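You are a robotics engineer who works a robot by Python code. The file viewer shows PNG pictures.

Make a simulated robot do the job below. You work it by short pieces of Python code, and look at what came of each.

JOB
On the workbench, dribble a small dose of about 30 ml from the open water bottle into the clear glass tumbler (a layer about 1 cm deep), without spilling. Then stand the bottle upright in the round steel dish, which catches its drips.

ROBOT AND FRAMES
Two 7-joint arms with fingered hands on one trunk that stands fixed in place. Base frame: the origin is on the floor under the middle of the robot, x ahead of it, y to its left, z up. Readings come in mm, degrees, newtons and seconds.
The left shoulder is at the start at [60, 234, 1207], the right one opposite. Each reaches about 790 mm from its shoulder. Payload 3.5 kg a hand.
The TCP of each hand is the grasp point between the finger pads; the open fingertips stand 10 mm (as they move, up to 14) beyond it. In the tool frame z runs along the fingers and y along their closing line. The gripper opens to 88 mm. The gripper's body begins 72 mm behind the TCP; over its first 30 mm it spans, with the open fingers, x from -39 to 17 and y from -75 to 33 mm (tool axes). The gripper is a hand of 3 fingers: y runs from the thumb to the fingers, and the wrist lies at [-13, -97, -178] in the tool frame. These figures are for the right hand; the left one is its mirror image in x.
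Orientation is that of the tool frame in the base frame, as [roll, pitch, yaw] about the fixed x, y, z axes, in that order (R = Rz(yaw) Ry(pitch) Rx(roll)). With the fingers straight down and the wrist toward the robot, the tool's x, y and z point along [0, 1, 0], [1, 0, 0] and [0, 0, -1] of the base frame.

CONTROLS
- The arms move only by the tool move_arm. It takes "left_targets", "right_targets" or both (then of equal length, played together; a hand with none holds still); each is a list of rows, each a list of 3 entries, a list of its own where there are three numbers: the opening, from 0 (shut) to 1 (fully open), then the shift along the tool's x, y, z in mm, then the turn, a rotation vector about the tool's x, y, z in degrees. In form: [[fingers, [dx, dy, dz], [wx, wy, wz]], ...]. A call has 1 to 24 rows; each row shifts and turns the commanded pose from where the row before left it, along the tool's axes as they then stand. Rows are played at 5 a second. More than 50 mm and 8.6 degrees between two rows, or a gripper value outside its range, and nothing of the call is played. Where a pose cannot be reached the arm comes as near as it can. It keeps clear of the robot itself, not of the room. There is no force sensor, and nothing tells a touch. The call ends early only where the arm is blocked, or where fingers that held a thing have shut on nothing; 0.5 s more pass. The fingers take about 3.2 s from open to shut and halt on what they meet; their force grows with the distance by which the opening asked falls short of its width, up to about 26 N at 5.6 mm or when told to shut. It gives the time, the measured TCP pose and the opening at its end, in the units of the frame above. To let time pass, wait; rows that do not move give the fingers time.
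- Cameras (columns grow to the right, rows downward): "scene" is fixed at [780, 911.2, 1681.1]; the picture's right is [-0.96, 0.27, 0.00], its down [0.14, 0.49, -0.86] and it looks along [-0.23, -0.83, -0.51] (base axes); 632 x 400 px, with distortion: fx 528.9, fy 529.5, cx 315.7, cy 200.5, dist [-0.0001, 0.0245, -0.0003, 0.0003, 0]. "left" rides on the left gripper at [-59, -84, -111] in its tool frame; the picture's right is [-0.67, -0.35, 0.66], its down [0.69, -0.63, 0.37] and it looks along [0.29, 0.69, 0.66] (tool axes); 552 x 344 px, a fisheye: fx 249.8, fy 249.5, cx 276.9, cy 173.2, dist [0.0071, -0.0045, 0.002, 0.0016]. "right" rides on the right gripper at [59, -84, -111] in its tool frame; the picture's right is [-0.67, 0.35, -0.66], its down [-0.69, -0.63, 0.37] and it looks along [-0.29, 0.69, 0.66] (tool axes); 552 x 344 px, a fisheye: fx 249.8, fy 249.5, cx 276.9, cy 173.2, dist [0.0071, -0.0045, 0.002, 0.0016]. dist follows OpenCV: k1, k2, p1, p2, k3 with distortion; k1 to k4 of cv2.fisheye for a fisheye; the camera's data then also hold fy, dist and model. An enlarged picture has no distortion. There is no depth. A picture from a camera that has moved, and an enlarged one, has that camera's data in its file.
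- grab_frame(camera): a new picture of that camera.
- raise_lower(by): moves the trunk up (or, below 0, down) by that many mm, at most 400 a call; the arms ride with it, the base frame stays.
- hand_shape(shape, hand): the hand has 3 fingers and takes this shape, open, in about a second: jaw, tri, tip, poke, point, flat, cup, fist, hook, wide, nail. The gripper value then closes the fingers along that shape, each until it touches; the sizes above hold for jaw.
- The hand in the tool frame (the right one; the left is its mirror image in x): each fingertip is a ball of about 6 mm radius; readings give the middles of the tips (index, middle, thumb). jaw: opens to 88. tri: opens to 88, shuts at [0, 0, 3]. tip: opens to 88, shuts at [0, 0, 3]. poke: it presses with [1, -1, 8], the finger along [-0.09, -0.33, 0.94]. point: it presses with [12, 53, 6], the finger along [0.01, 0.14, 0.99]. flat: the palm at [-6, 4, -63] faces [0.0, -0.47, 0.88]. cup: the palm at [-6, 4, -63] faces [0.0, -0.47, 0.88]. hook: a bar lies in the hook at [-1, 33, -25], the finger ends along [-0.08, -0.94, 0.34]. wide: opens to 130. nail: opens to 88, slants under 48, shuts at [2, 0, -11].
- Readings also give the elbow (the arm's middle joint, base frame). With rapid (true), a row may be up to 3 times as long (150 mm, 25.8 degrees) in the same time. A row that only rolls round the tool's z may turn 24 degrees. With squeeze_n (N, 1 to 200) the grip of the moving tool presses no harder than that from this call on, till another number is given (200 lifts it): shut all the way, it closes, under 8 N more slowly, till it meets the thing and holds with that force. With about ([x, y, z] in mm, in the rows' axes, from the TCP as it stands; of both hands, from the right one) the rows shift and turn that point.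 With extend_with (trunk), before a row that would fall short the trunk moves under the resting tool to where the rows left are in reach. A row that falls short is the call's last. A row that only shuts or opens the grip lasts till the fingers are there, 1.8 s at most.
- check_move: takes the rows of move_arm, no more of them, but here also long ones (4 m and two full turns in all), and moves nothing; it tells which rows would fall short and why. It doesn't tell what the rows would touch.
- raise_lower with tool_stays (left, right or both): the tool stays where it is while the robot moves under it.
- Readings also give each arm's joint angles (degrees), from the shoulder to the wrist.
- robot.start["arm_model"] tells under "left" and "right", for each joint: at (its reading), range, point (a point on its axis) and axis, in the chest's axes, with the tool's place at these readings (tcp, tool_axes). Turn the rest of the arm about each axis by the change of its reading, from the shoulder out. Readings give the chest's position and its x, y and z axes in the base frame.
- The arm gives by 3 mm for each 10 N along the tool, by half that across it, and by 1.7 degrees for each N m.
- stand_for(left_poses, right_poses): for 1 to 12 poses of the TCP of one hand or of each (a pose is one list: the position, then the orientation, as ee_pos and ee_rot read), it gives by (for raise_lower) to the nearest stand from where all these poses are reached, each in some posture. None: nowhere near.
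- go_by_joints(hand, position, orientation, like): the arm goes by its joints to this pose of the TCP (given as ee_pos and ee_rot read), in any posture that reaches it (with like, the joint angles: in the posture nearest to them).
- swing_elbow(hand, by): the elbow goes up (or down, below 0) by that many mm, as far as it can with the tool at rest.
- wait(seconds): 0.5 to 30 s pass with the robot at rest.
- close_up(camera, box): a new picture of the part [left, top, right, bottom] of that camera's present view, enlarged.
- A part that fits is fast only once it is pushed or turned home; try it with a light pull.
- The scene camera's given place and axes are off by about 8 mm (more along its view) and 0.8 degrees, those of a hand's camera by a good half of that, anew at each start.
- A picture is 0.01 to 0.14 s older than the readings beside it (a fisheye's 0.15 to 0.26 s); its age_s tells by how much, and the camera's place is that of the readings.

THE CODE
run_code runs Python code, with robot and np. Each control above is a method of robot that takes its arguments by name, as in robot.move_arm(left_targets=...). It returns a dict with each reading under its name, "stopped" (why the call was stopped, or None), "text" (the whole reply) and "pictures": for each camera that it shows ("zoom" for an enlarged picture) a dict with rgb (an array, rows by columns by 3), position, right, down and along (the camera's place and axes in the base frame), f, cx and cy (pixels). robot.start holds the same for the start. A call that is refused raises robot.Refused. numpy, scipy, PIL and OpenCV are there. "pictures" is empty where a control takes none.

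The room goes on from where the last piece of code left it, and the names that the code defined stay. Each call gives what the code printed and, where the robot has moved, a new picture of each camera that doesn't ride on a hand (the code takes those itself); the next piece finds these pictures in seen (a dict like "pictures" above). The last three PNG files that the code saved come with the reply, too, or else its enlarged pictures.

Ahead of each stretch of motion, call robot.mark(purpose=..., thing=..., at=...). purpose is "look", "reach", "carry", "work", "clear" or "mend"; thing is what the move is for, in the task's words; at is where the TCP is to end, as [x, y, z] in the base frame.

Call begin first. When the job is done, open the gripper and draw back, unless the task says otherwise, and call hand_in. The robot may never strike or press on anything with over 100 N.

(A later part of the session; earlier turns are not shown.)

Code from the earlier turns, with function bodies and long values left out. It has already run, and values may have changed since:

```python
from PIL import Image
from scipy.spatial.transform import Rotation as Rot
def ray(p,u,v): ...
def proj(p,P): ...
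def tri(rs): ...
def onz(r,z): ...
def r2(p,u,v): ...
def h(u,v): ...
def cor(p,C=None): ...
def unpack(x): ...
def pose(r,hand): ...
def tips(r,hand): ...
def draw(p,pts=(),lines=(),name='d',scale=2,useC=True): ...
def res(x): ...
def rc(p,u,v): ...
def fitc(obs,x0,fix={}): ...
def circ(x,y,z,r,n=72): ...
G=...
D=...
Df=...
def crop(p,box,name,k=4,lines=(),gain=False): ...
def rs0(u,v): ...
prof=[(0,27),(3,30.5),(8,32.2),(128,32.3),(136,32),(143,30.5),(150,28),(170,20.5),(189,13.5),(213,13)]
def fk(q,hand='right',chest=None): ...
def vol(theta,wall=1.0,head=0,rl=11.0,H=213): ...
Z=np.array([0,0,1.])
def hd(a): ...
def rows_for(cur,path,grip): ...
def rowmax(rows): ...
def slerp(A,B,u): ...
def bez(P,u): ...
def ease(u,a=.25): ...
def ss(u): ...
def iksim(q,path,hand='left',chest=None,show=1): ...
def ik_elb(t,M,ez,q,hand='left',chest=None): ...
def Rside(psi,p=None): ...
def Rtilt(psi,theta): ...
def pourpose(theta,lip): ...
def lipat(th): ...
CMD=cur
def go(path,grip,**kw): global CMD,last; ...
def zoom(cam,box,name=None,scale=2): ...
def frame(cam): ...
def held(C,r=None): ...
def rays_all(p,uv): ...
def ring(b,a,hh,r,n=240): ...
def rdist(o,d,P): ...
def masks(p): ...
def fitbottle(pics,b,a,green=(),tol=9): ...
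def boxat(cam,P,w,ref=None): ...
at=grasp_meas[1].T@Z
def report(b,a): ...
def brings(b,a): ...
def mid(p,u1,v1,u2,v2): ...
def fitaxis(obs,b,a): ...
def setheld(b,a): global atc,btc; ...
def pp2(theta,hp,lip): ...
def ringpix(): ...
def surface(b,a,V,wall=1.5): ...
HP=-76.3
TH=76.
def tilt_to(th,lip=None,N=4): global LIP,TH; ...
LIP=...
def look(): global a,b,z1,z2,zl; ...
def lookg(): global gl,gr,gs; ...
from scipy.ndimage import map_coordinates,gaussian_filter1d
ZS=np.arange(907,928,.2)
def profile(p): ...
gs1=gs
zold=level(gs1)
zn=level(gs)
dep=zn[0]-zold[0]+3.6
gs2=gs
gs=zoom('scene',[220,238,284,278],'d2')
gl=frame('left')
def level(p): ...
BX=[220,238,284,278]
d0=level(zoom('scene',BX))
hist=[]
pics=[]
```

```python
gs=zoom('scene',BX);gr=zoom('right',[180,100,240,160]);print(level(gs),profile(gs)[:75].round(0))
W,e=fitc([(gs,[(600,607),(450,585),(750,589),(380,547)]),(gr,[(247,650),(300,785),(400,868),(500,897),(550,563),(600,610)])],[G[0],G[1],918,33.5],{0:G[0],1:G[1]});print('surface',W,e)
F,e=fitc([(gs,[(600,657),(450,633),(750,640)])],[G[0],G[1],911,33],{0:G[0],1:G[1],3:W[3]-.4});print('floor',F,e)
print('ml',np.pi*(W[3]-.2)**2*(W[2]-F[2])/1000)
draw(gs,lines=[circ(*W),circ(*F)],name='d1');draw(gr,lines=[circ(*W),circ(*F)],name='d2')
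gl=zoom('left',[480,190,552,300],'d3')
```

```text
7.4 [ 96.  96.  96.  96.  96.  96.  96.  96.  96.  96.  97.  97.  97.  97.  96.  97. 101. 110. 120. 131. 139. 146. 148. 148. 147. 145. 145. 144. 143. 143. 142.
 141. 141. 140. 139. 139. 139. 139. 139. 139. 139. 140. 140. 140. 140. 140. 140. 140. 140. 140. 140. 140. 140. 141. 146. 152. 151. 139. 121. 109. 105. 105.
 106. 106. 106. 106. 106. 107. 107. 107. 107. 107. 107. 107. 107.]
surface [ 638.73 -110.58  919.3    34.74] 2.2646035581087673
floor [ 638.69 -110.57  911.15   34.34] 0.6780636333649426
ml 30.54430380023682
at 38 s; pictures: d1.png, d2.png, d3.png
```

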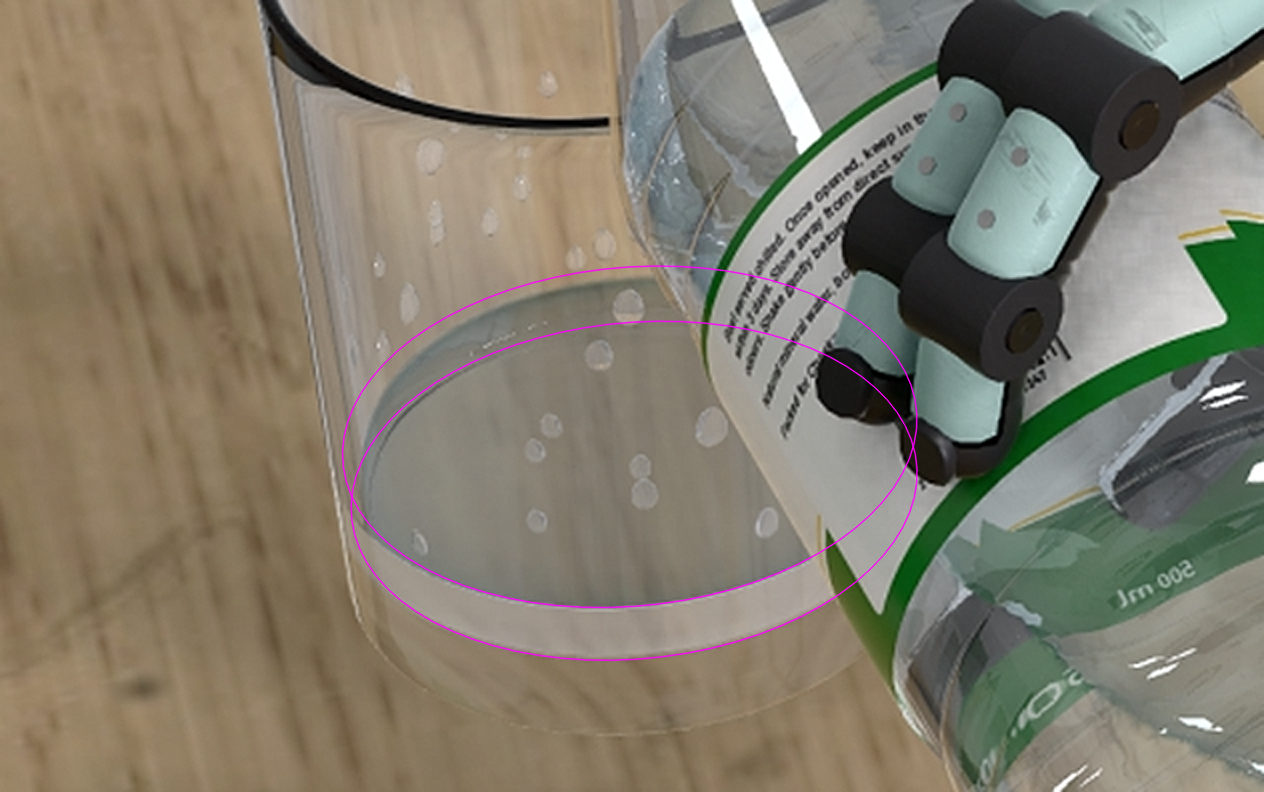

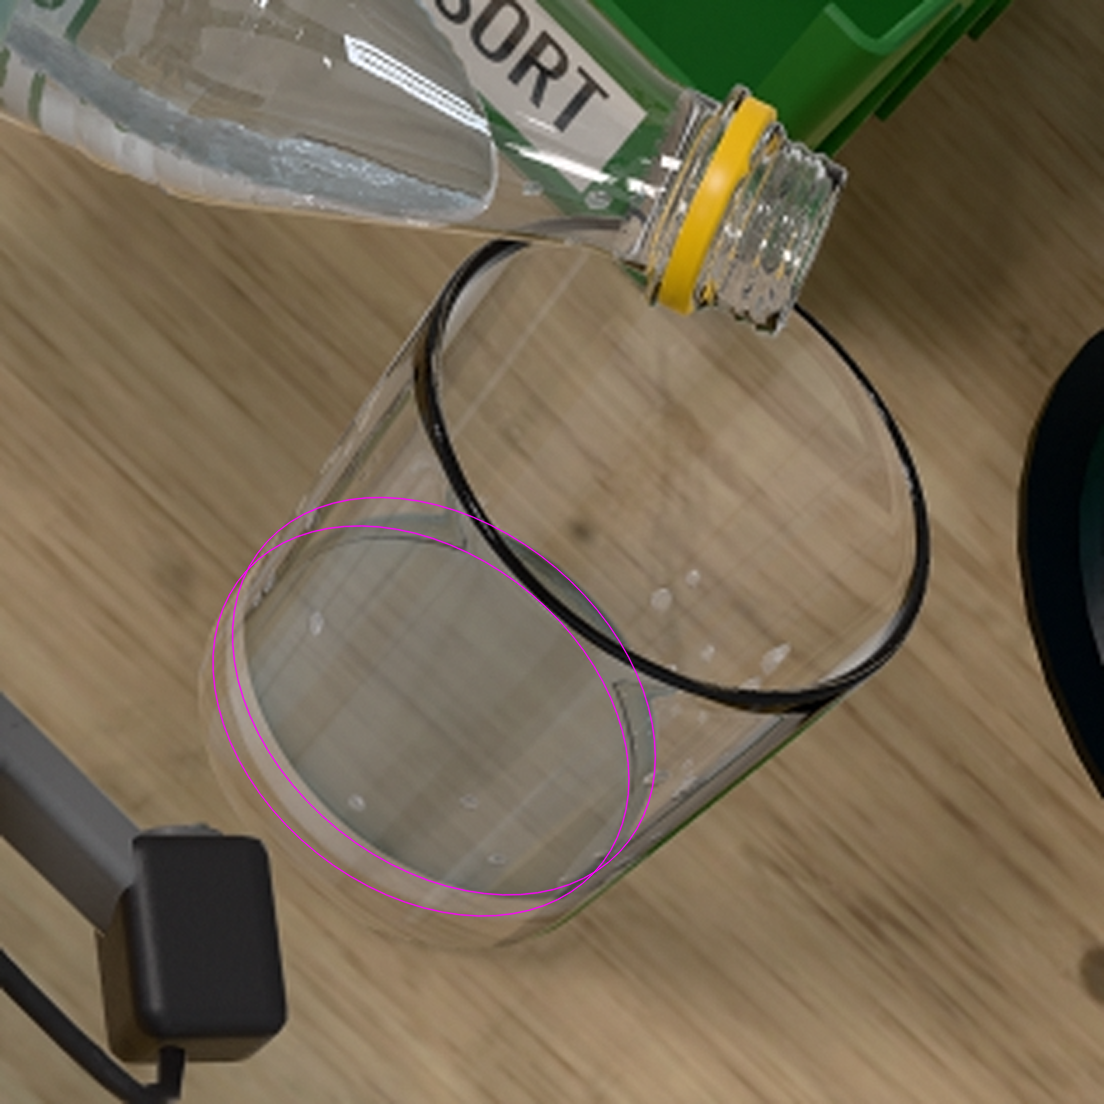

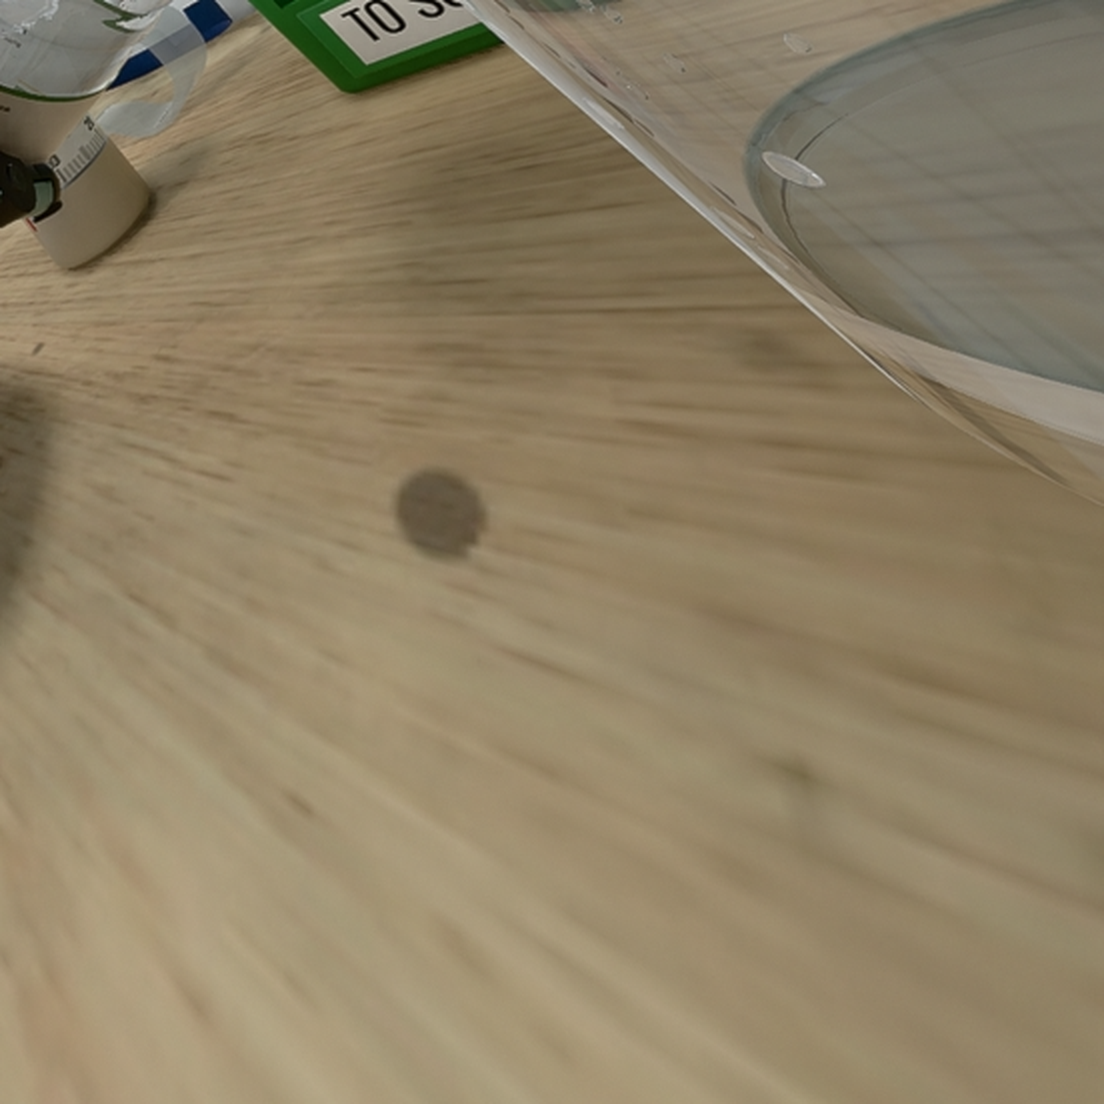

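```python
robot.mark(purpose='work',thing='top up the dose in the glass tumbler',at=[float(x) for x in pp2(82.6,HP,LIP-Z*14)[0]])
tilt_to(82.6,LIP-Z*14,9)
hist=[];pics=[]
for k in range(60):
    p=zoom('scene',BX);pics.append(p);hist.append(float(level(p)))
    if len(hist)>=9 and np.nanmedian(hist[-11:])>=8.5: break
print(hist)
if np.nanmedian(hist[-11:])>=8.3:
    tilt_to(75,LIP+Z*14,5)
lookg();print('level',level(gs),TH)
```

```text
t 39.7 stopped None pos [ 612.4   23.9 1008.2] err [-1.58 -0.42  2.46] roterr [-0.03  0.06 -0.03] open 53.2
 q [59.7, 3.2, -55.7, 69.6, -8.5, -119.2, 121.5] elbow [296.7, 182.2, 1019.4] tips [[-5.9, 26.7, 2.9], [9.1, 29.8, 2.4], [0.1, -36.9, 3.6]] R [286.5, -190.4, 1313.4] [172.4, -462.3, 1372.0] chest [1.6, -1.8, 1191.7]
[9.4, 9.2, 9.4, 9.4, 9.4, 9.4, 9.6, 9.6, 9.6]
t 42.1 stopped None pos [ 612.5   21.5 1002.9] err [-1.91 -1.06  0.96] roterr [-0.08  0.02 -0.22] open 53.2
 q [58.1, 2.2, -53.1, 70.3, -9.8, -118.1, 126.4] elbow [290.7, 183.5, 1012.6] tips [[-5.9, 26.7, 2.9], [9.1, 29.8, 2.4], [0.1, -36.9, 3.6]] R [286.4, -190.5, 1313.4] [172.4, -462.3, 1372.0] chest [1.6, -1.9, 1191.7]
level 9.8 75
at 43 s; pictures: scene, d1.png, d2.png, d3.png
```

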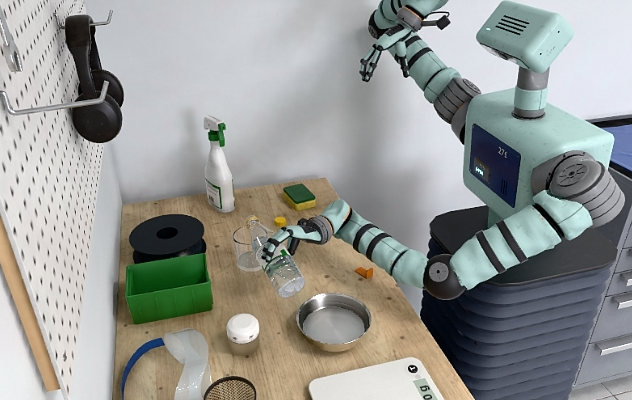

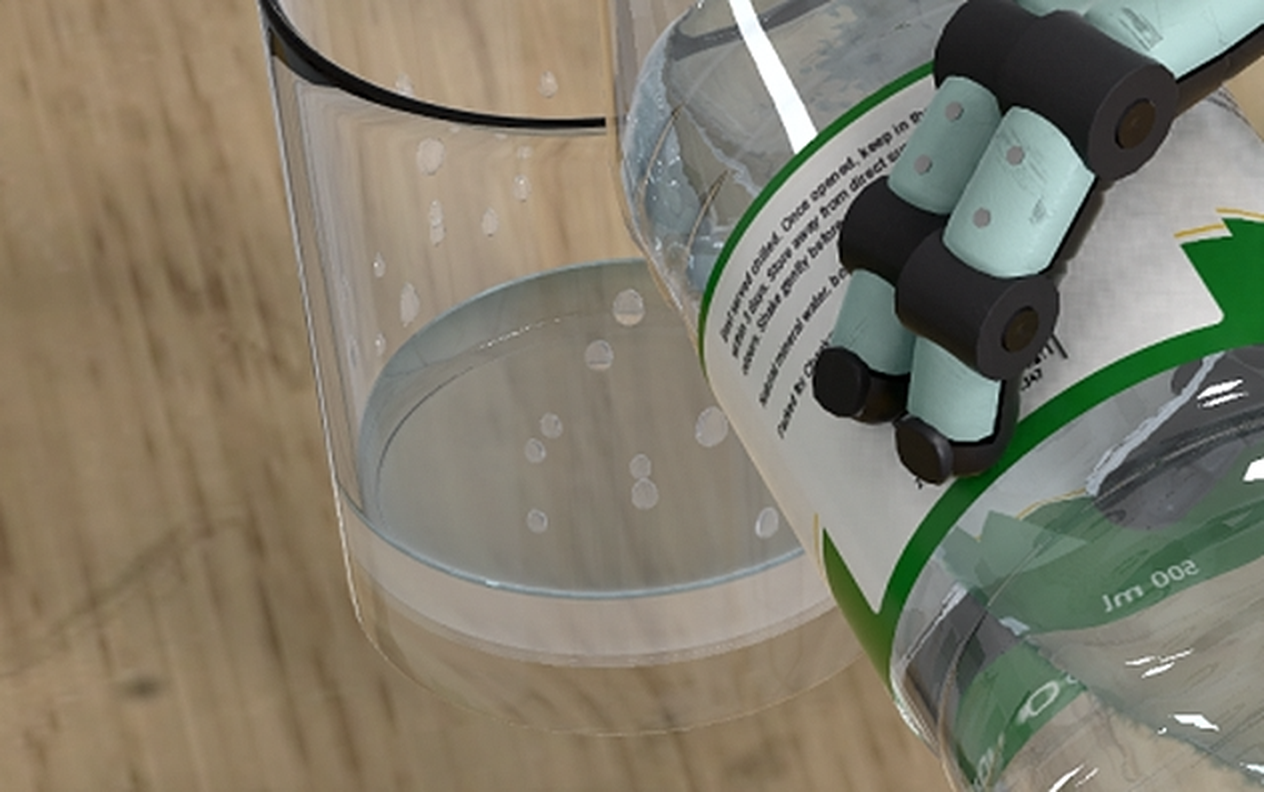

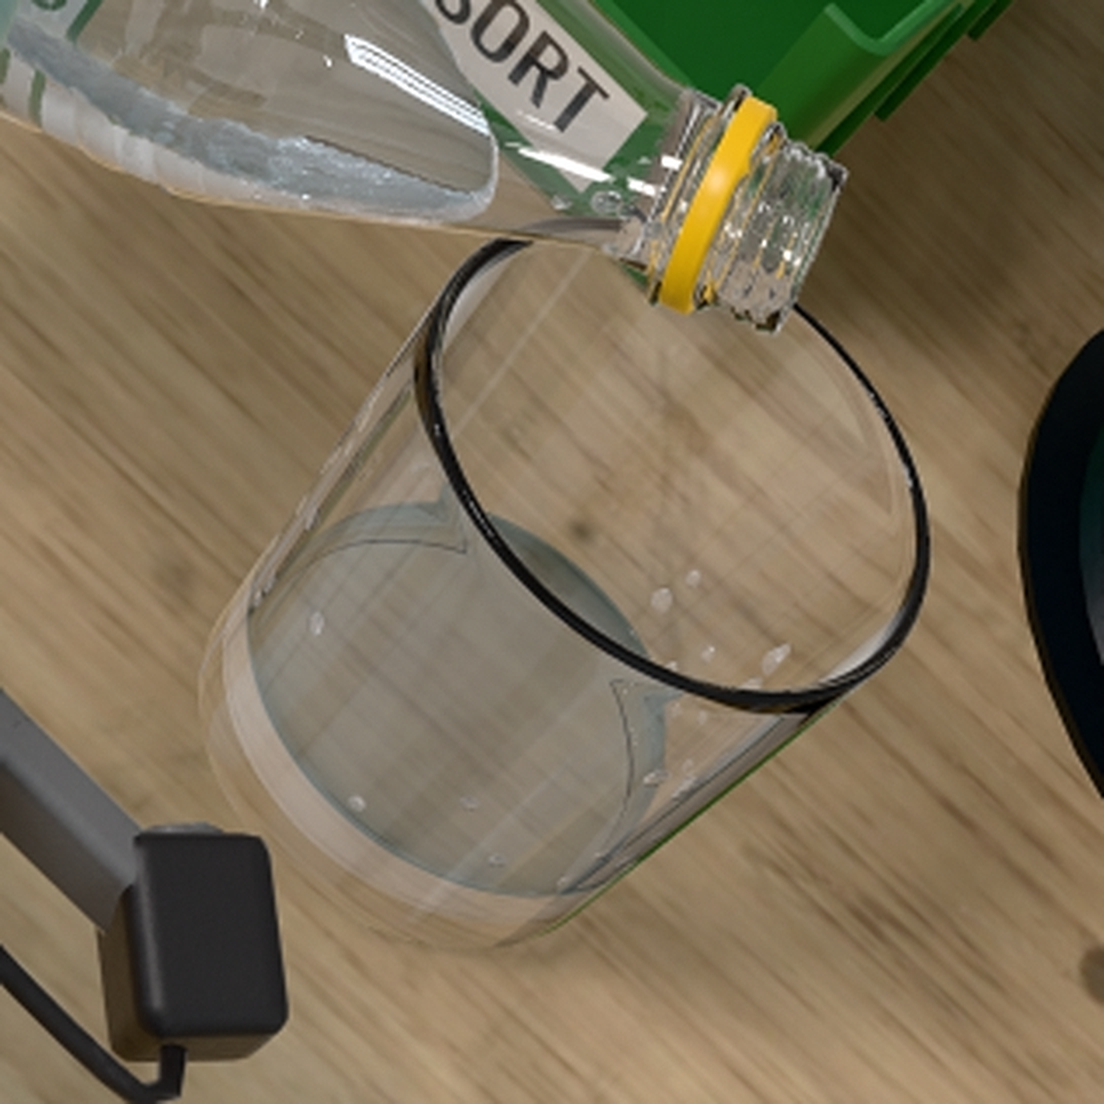

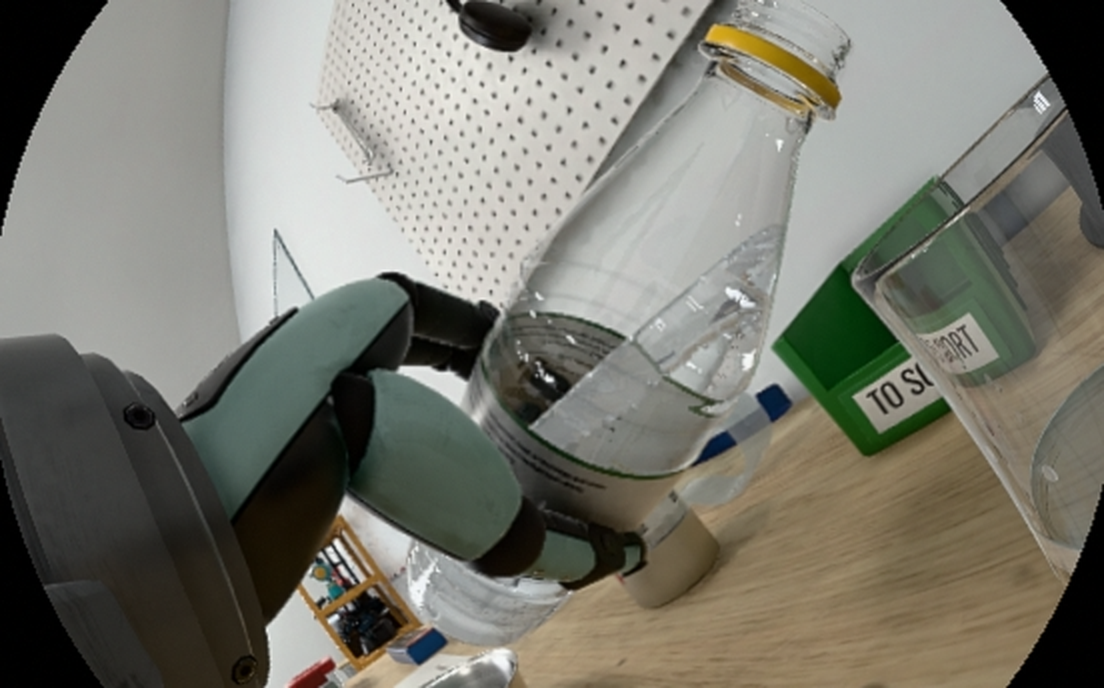

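```python
b0,a0=CMD[0]+CMD[1]@btc,CMD[1]@atc;print(b0,btc,atc)
DC=np.array([519.5,155.6,912.])
a_up=atc+at;a_up/=np.linalg.norm(a_up)
def align(M,a_t):
    a=M@a_t;ax=np.cross(a,Z);return Rot.from_rotvec(ax/np.linalg.norm(ax)*np.arccos(a@Z)).as_matrix()@M
Rd=align(Rside(-42),a_up)
N=20;path=[]
for i in range(1,N+1):
    M=slerp(CMD[1],Rd,ease(i/(N-4),.3));bb=bez([b0,b0+[-25,22,22],DC+Z*80,DC+Z*70,DC+Z*24],ease(i/N,.3))
    path.append((bb-M@btc,M))
    aa=M@atc;P=np.concatenate([ring(bb,aa,hh,rr_,36) for hh,rr_ in prof+[(30,32.5),(60,32.5),(160,24.3),(180,17),(197,17)]])
    dmin=lambda C:np.linalg.norm(P[:,None]-C[None],axis=2).min()
    print(i,bb.round(0),round(np.degrees(np.arccos(aa[2]))),'dish',round(dmin(circ(*D))),'glass',round(dmin(circ(*G))))
rows=rows_for(CMD,path,0);print(rowmax(rows));ck=robot.check_move(left_targets=rows)['text'];print(ck)
```

```text
[588.69  94.53 981.93] [75.83 -4.18 21.75] [-0.93  0.   -0.36]
1 [588.  95. 982.] 74 dish 24 glass 16
2 [586.  97. 984.] 72 dish 24 glass 24
3 [583. 100. 986.] 69 dish 25 glass 36
4 [578. 104. 989.] 64 dish 26 glass 54
5 [572. 109. 991.] 57 dish 28 glass 75
6 [564. 116. 993.] 51 dish 30 glass 99
7 [556. 123. 993.] 44 dish 34 glass 123
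8 [548. 130. 993.] 37 dish 38 glass 145
9 [541. 137. 991.] 30 dish 43 glass 167
10 [535. 142. 988.] 23 dish 47 glass 186
11 [530. 147. 985.] 17 dish 50 glass 198
12 [526. 150. 980.] 10 dish 52 glass 208
13 [523. 153. 974.] 5 dish 52 glass 214
14 [521. 154. 967.] 2 dish 51 glass 218
15 [520. 155. 959.] 1 dish 49 glass 220
16 [520. 155. 952.] 2 dish 46 glass 221
17 [520. 156. 945.] 2 dish 44 glass 222
18 [520. 156. 940.] 2 dish 43 glass 222
19 [520. 156. 937.] 2 dish 43 glass 222
20 [520. 156. 936.] 2 dish 43 glass 222
(np.float64(18.330505389023937), np.float64(7.085245018408364))
every row is in reach
left fingertips at the last pose, as now bent (base frame): [[546.0, 173.0, 1020.0], [544.0, 178.0, 1007.0], [502.0, 127.0, 1015.0]]
at 43 s; pictures: scene
```

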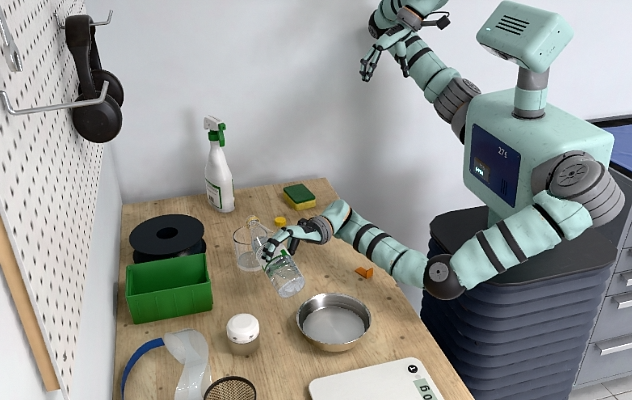

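```python
robot.mark(purpose='carry',thing='water bottle to the round steel dish',at=[float(x) for x in path[-1][0]-Z*24])
go(path,0)
b,a=CMD[0]+CMD[1]@btc,CMD[1]@atc
z1=zoom('scene',boxat('scene',b+a*90,230),'d1');z2=zoom('right',boxat('right',b+a*105,130),'d2');L3=frame('left');draw(L3,lines=brings(b,a),name='d3')
```

```text
t 47.6 stopped None pos [ 524.8  156.3 1014.7] err [-1.03  0.91 -0.05] roterr [0.43 0.12 0.05] open 53.2
 q [18.9, 29.9, -22.2, 127.1, 11.3, -74.4, 139.9] elbow [147.9, 373.4, 934.6] tips [[-5.9, 26.7, 2.9], [9.1, 29.8, 2.4], [0.8, -35.6, 2.9]] R [287.2, -189.6, 1313.6] [173.2, -463.6, 1371.7] chest [1.2, 1.0, 1190.8]
at 48 s; pictures: scene, d1.png, d2.png, d3.png
```

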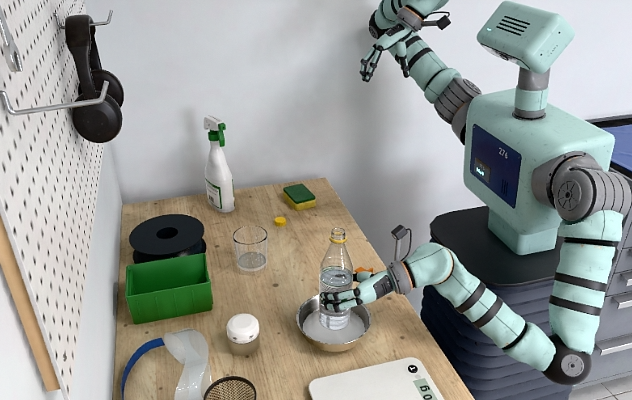

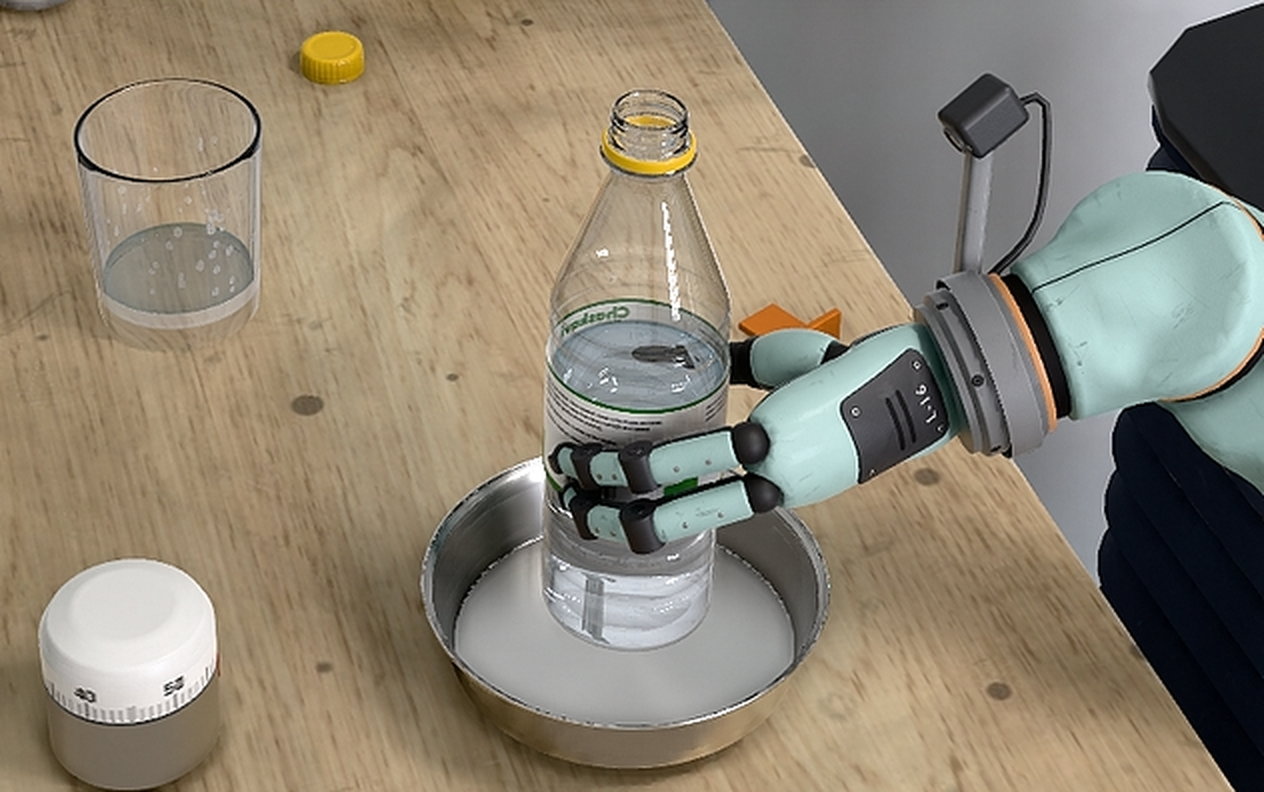

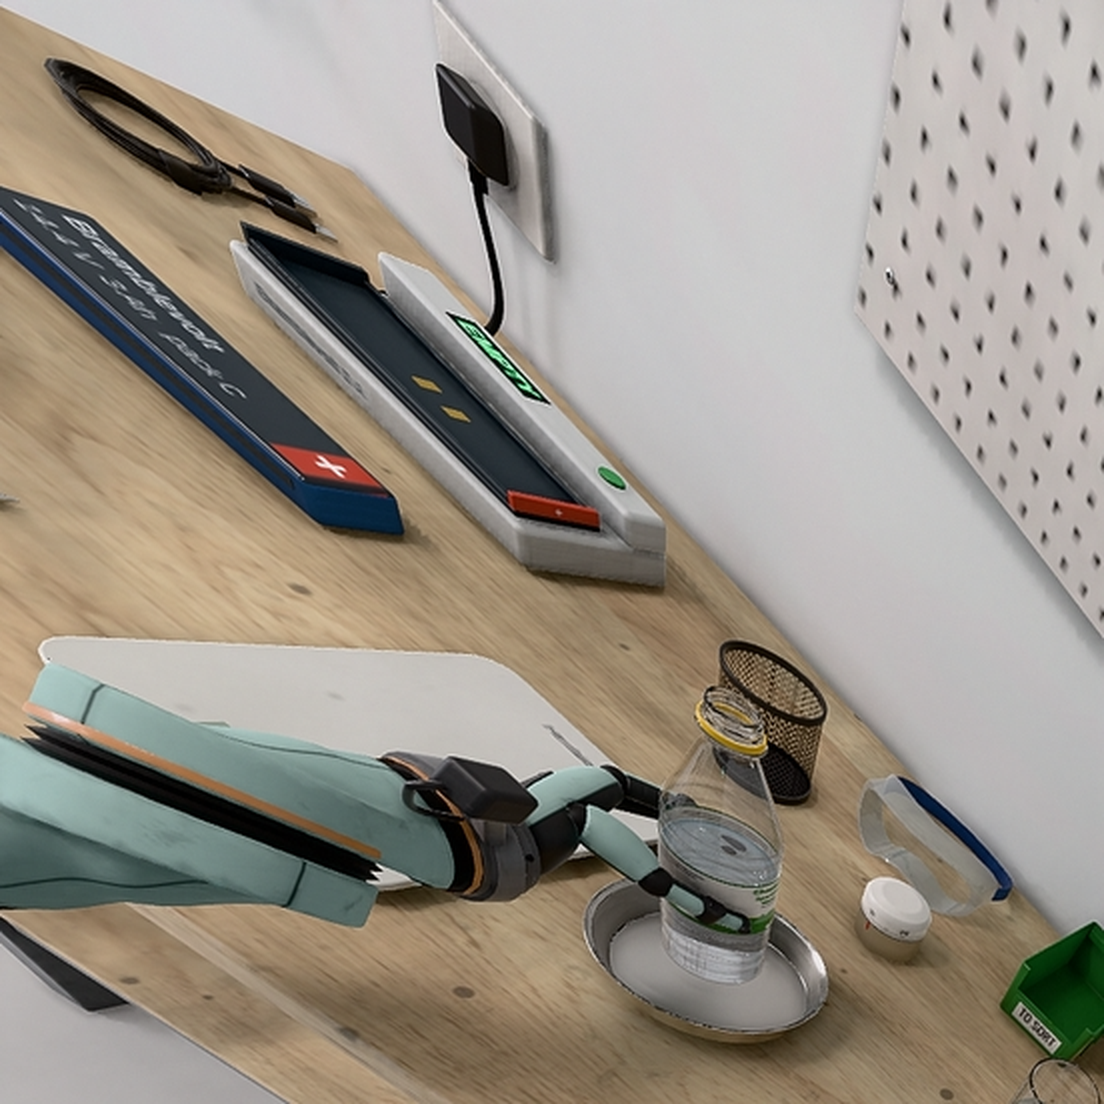

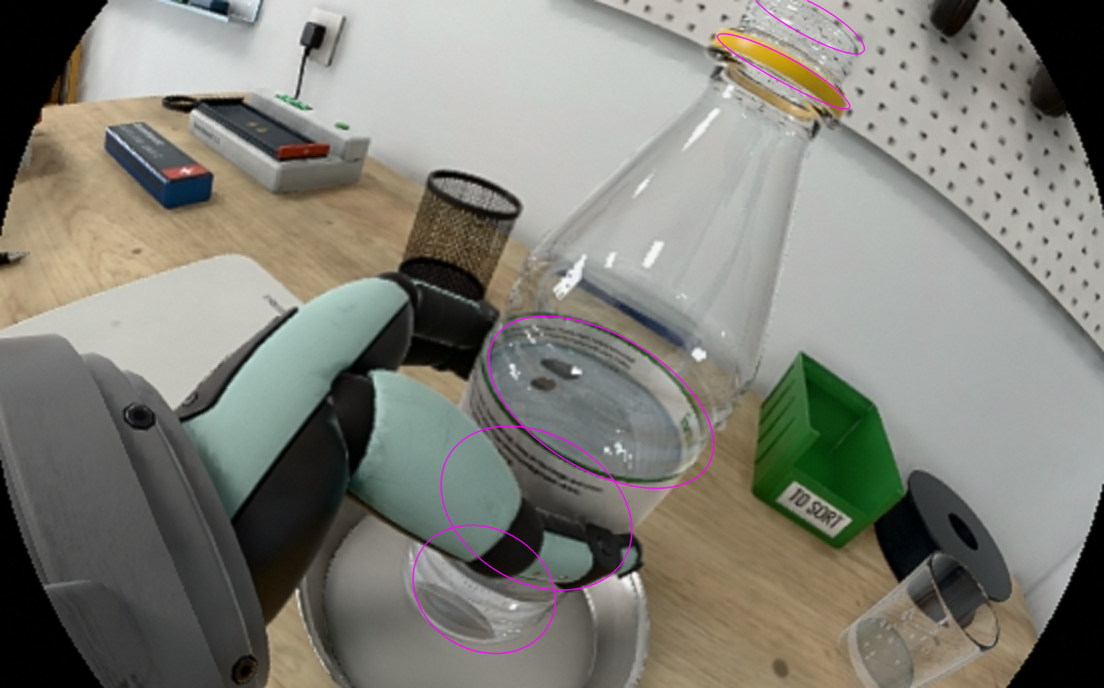

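```python
b,a=fitaxis([(mid(z1,602,146,696,149),200,1),(mid(z1,546,355,731,360),111,1),(mid(z1,544,585,712,590),None,1),
 (mid(z2,698,708,767,747),200,1),(mid(z2,663,935,767,962),None,1),(mid(L3,710,40,842,112),200,.7),(mid(L3,484,345,702,457),111,.7)],b,a)
print(b,a,np.degrees(np.arccos(a[2])))
z3=zoom('right',[75,20,155,115]);draw(z1,lines=brings(b,a),name='d1');draw(z3,lines=brings(b,a)+[circ(*D),circ(*Df)],name='d2');draw(L3,lines=brings(b,a)+[circ(*D),circ(*Df)],name='d3')
```

```text
res [-0.   -0.51  0.26 -0.11 -0.19 -0.07  0.16  0.2   0.12 -0.61 -0.47 -0.16 -0.06 -0.2   0.4   0.33  2.02  0.7 ]
[518.46 156.48 934.35] [-0.01  0.02  1.  ] 1.14755204804425
at 48 s; pictures: d1.png, d2.png, d3.png
```

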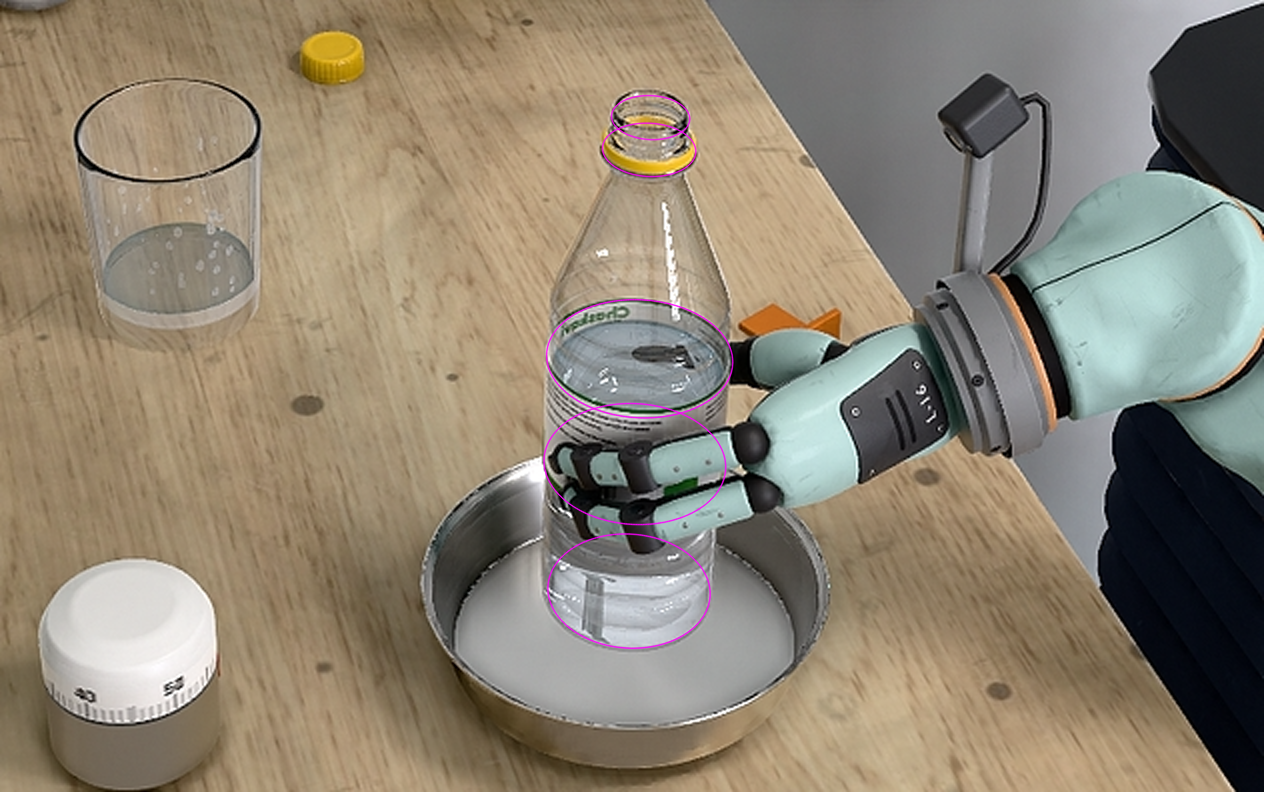

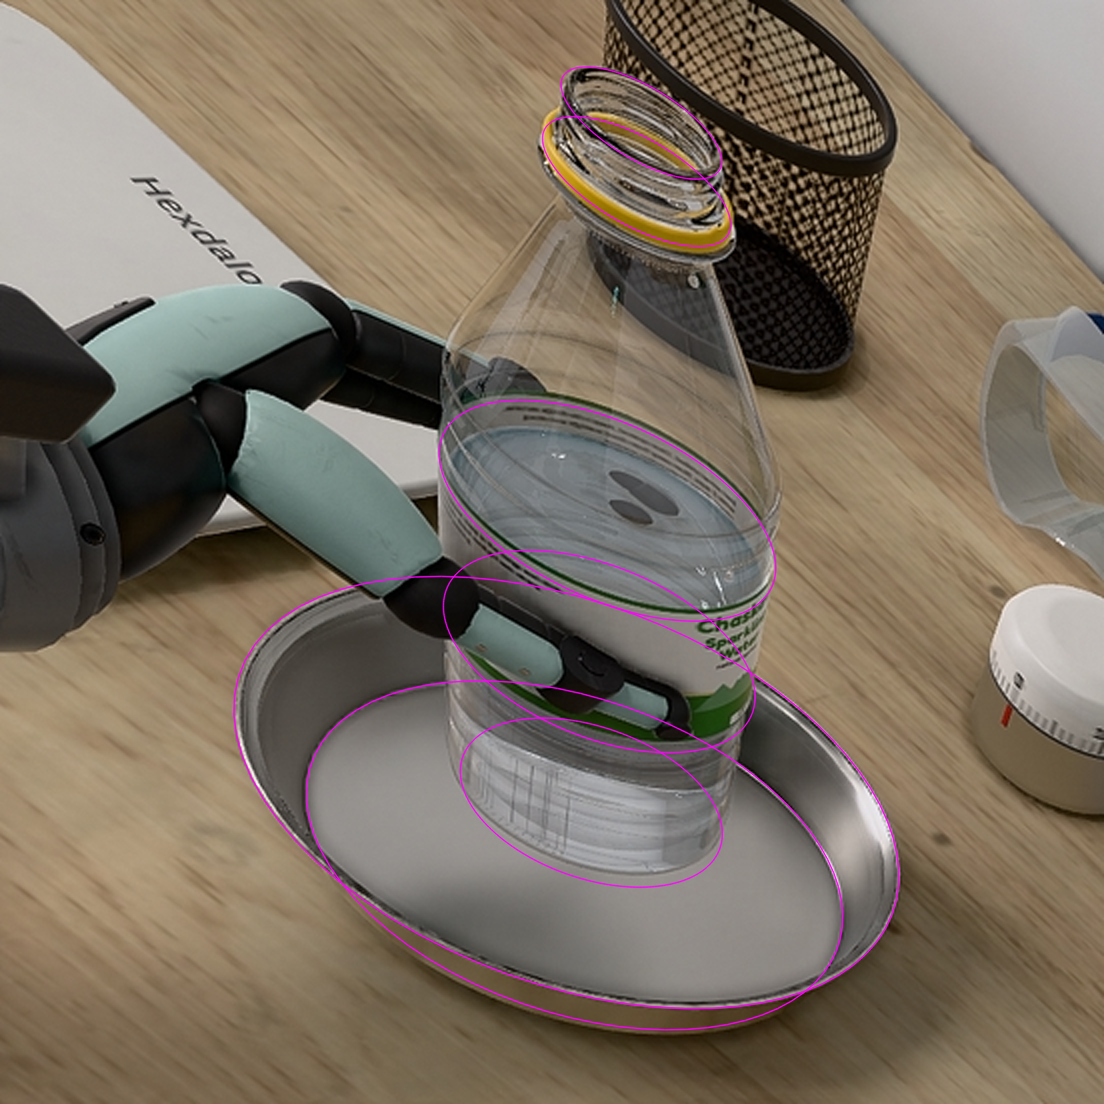

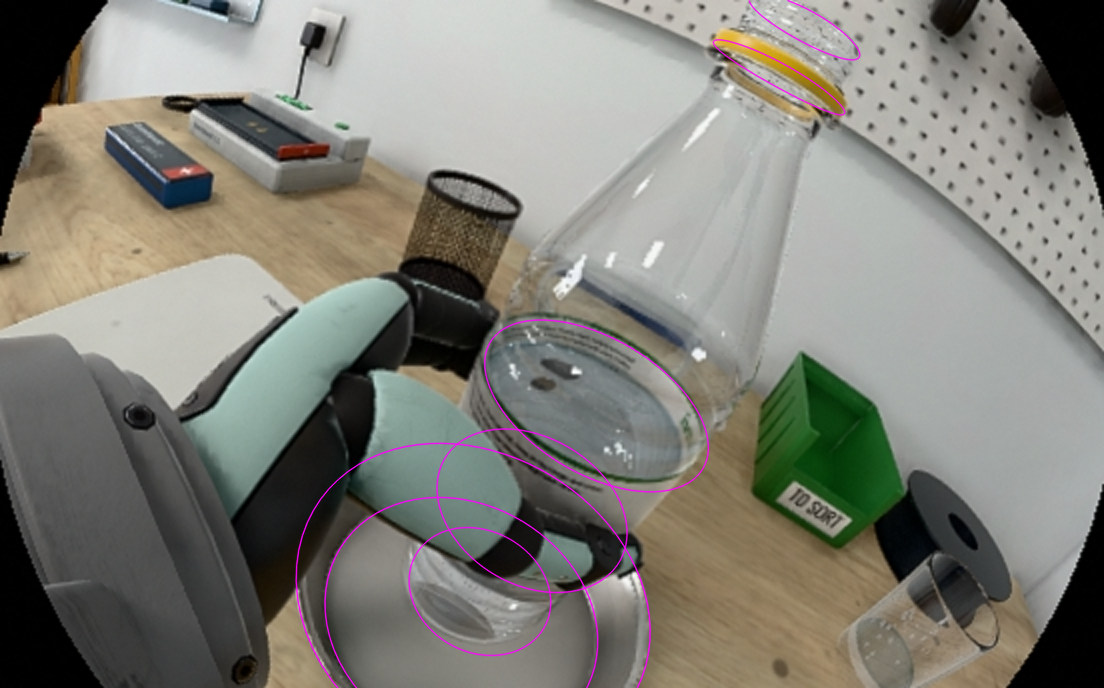

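```python
b=b+Z*1.2;setheld(b,a)
rp0=ringpix()[1];m0=pose(last,'left')[0]
M0=CMD[1];M1=align(M0,atc);b1=np.array([519.3,155.8,910.3])
path=[]
for i in range(1,7):
    u=ease(i/6,.45);M=slerp(M0,M1,min(1,u*1.5));path.append((b+(b1-b)*u-M@btc,M))
robot.mark(purpose='carry',thing='stand the water bottle in the round steel dish',at=[float(x) for x in path[-1][0]])
go(path,0);print(rp0,ringpix()[1],pose(last,'left')[0]-m0)
b,a=CMD[0]+CMD[1]@btc,CMD[1]@atc
z1=zoom('scene',boxat('scene',b+a*100,230));z3=zoom('right',[75,20,155,115]);L4=frame('left')
draw(z1,lines=brings(b,a),name='d1');draw(z3,lines=brings(b,a)+[circ(*D),circ(*Df)],name='d2');draw(L4,lines=[circ(*D),circ(*Df)],name='d3')
```

```text
t 49.2 stopped None pos [525.9 155.2 993.6] err [-1.63  1.82  4.22] roterr [ 0.05 -0.23  0.2 ] open 52.7
 q [17.3, 29.2, -23.7, 124.3, 7.1, -70.3, 139.6] elbow [133.6, 370.6, 929.5] tips [[-4.4, 28.1, 2.9], [9.1, 29.8, 2.4], [-1.4, -35.0, 3.4]] R [285.6, -189.3, 1314.4] [173.5, -462.7, 1374.0] chest [1.0, 0.5, 1191.9]
(np.float64(238.4), np.float64(245.2), 9573) (np.float64(235.2), np.float64(230.5), 9265) [  1.1  -1.1 -21.1]
at 49 s; pictures: scene, d1.png, d2.png, d3.png
```

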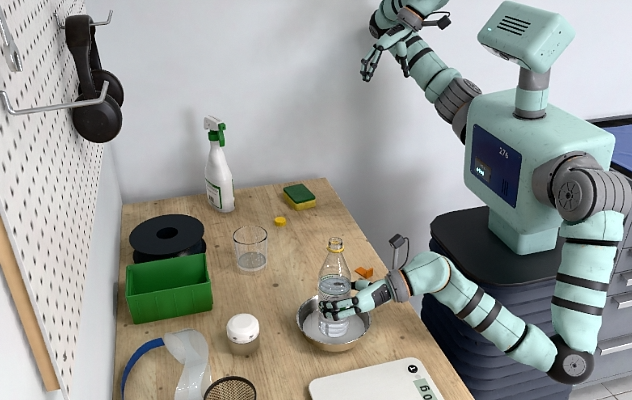

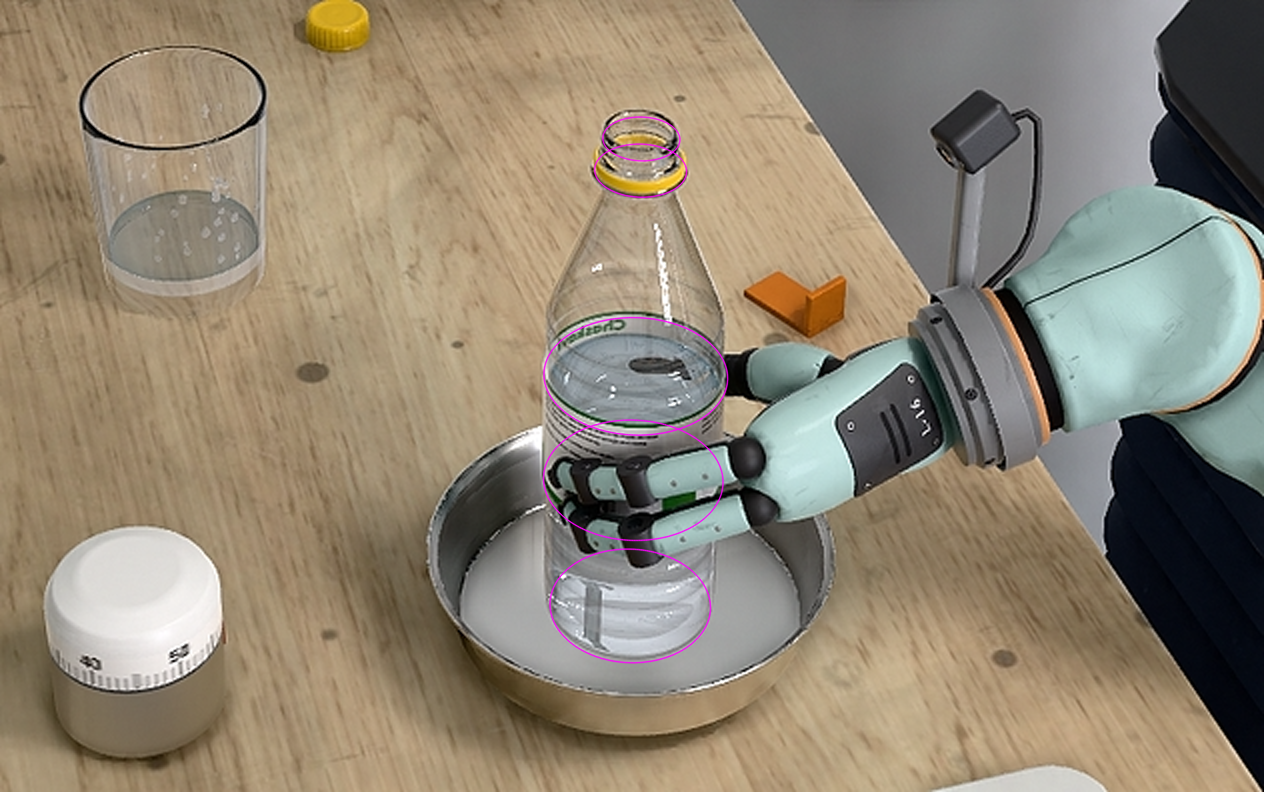

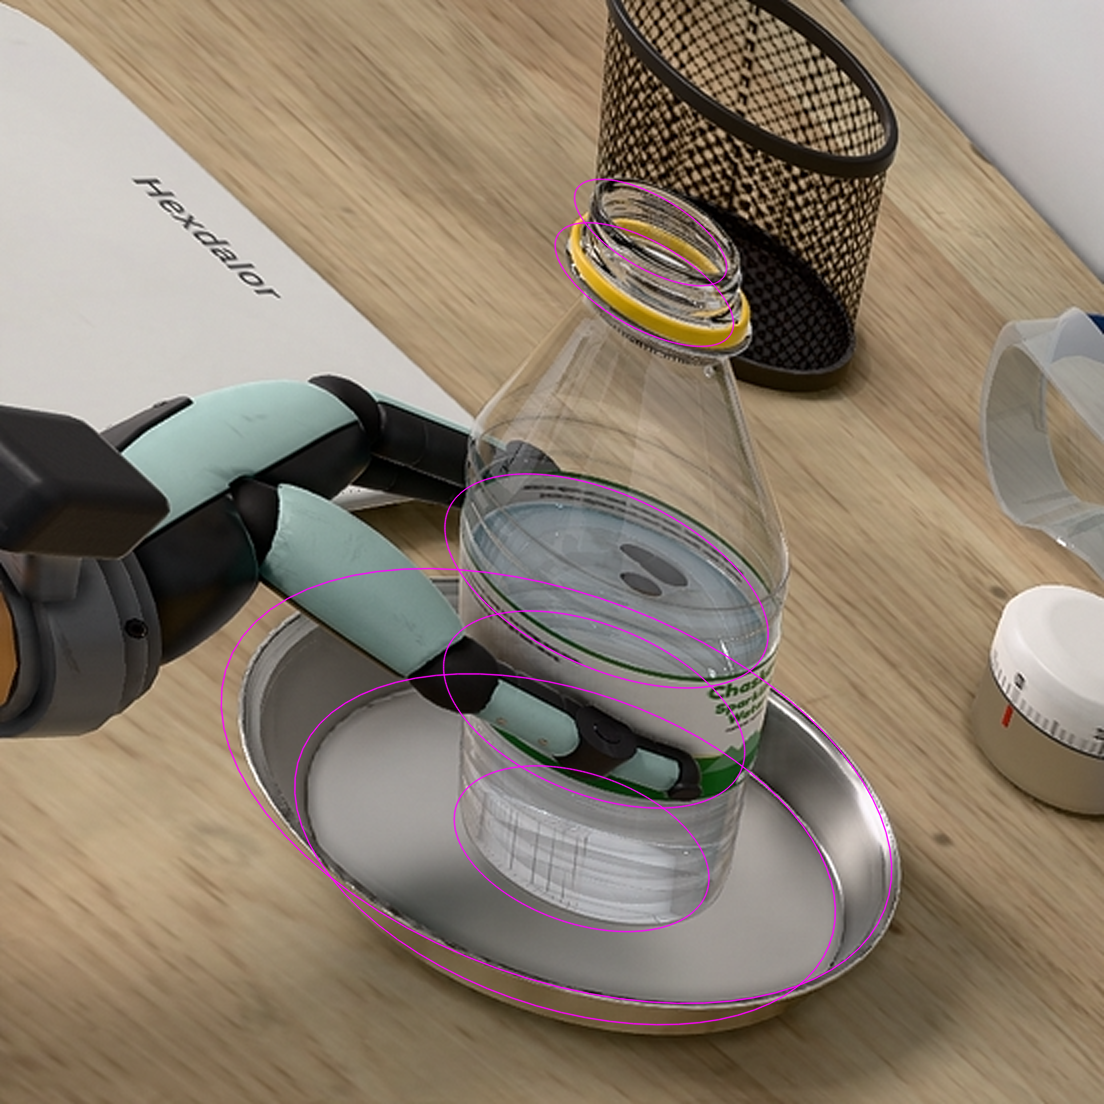

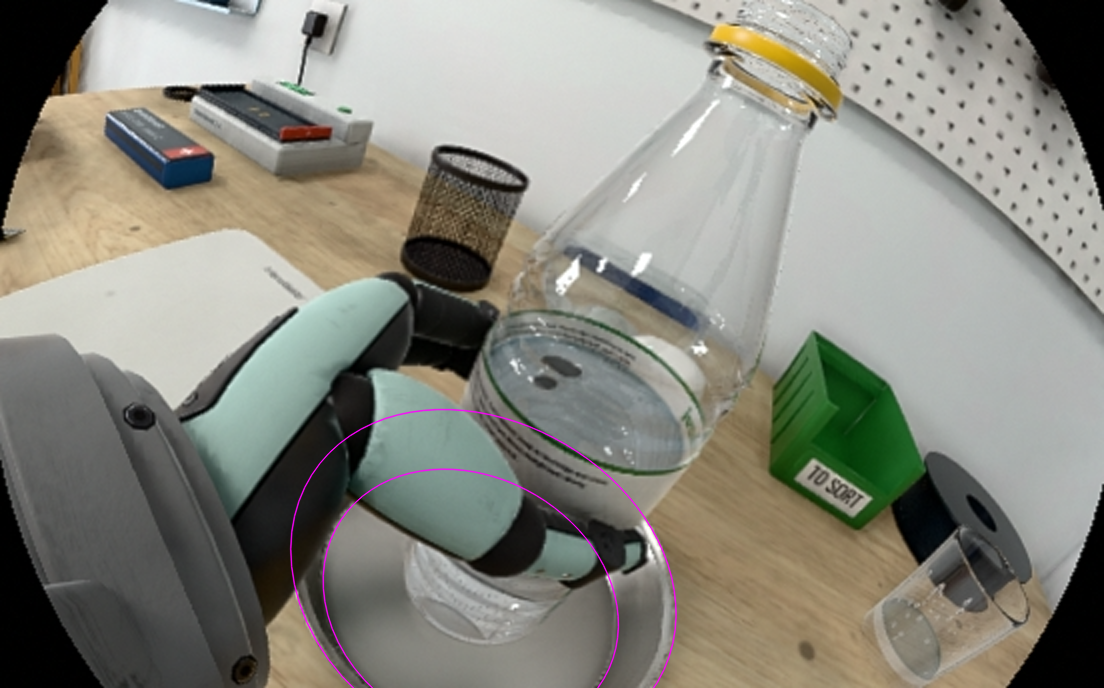

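```python
t0,M0=CMD;tz=M0[:,2]
tend=t0-tz*100+np.array([10,30,15])
path=[(bez([t0,t0-tz*80,tend],ease(i/8,.35)),M0) for i in range(1,9)]
ck=robot.check_move(left_targets=rows_for(CMD,path,1))['text'];print(ck,tend)
robot.mark(purpose='clear',thing='water bottle',at=[float(x) for x in tend])
go([CMD],1)
if last['left_opening']<82: go([CMD],1)
if ck.startswith('every') and last['left_opening']>=82: go(path,1)
z1=zoom('scene',[200,205,420,360],'d1');gs=zoom('scene',BX,'d2');print(level(gs));z3=zoom('right',[75,20,155,115],'d3')
```

```text
every row is in reach
left fingertips at the last pose, as now bent (base frame): [[489.0, 264.0, 1045.0], [486.0, 269.0, 1032.0], [446.0, 218.0, 1041.0]] [ 467.84  245.84 1039.62]
t 51.0 stopped None pos [526.8 154.  990.8] err [-0.73  0.62  1.42] roterr [ 0.04 -0.09  0.22] open 85.4
 q [17.2, 29.1, -23.8, 124.2, 6.9, -70.2, 139.6] elbow [132.3, 370.1, 931.3] tips [[-5.4, 50.1, 2.5], [8.3, 49.6, 3.6], [-0.6, -50.7, 1.2]] R [285.9, -189.5, 1314.4] [173.5, -462.7, 1374.0] chest [1.5, 0.2, 1191.8]
t 53.0 stopped None pos [ 467.4  246.1 1040.6] err [-0.44  0.26  0.98] roterr [-0.01 -0.04  0.03] open 85.4
 q [4.5, 46.6, -7.3, 139.9, 24.5, -69.4, 139.8] elbow [68.3, 457.0, 979.8] tips [[-5.4, 50.1, 2.5], [8.3, 49.6, 3.6], [-0.6, -50.7, 1.2]] R [286.0, -189.0, 1314.4] [173.5, -462.7, 1374.0] chest [1.1, 0.7, 1191.9]
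8.0
at 53 s; pictures: scene, d1.png, d2.png, d3.png
```

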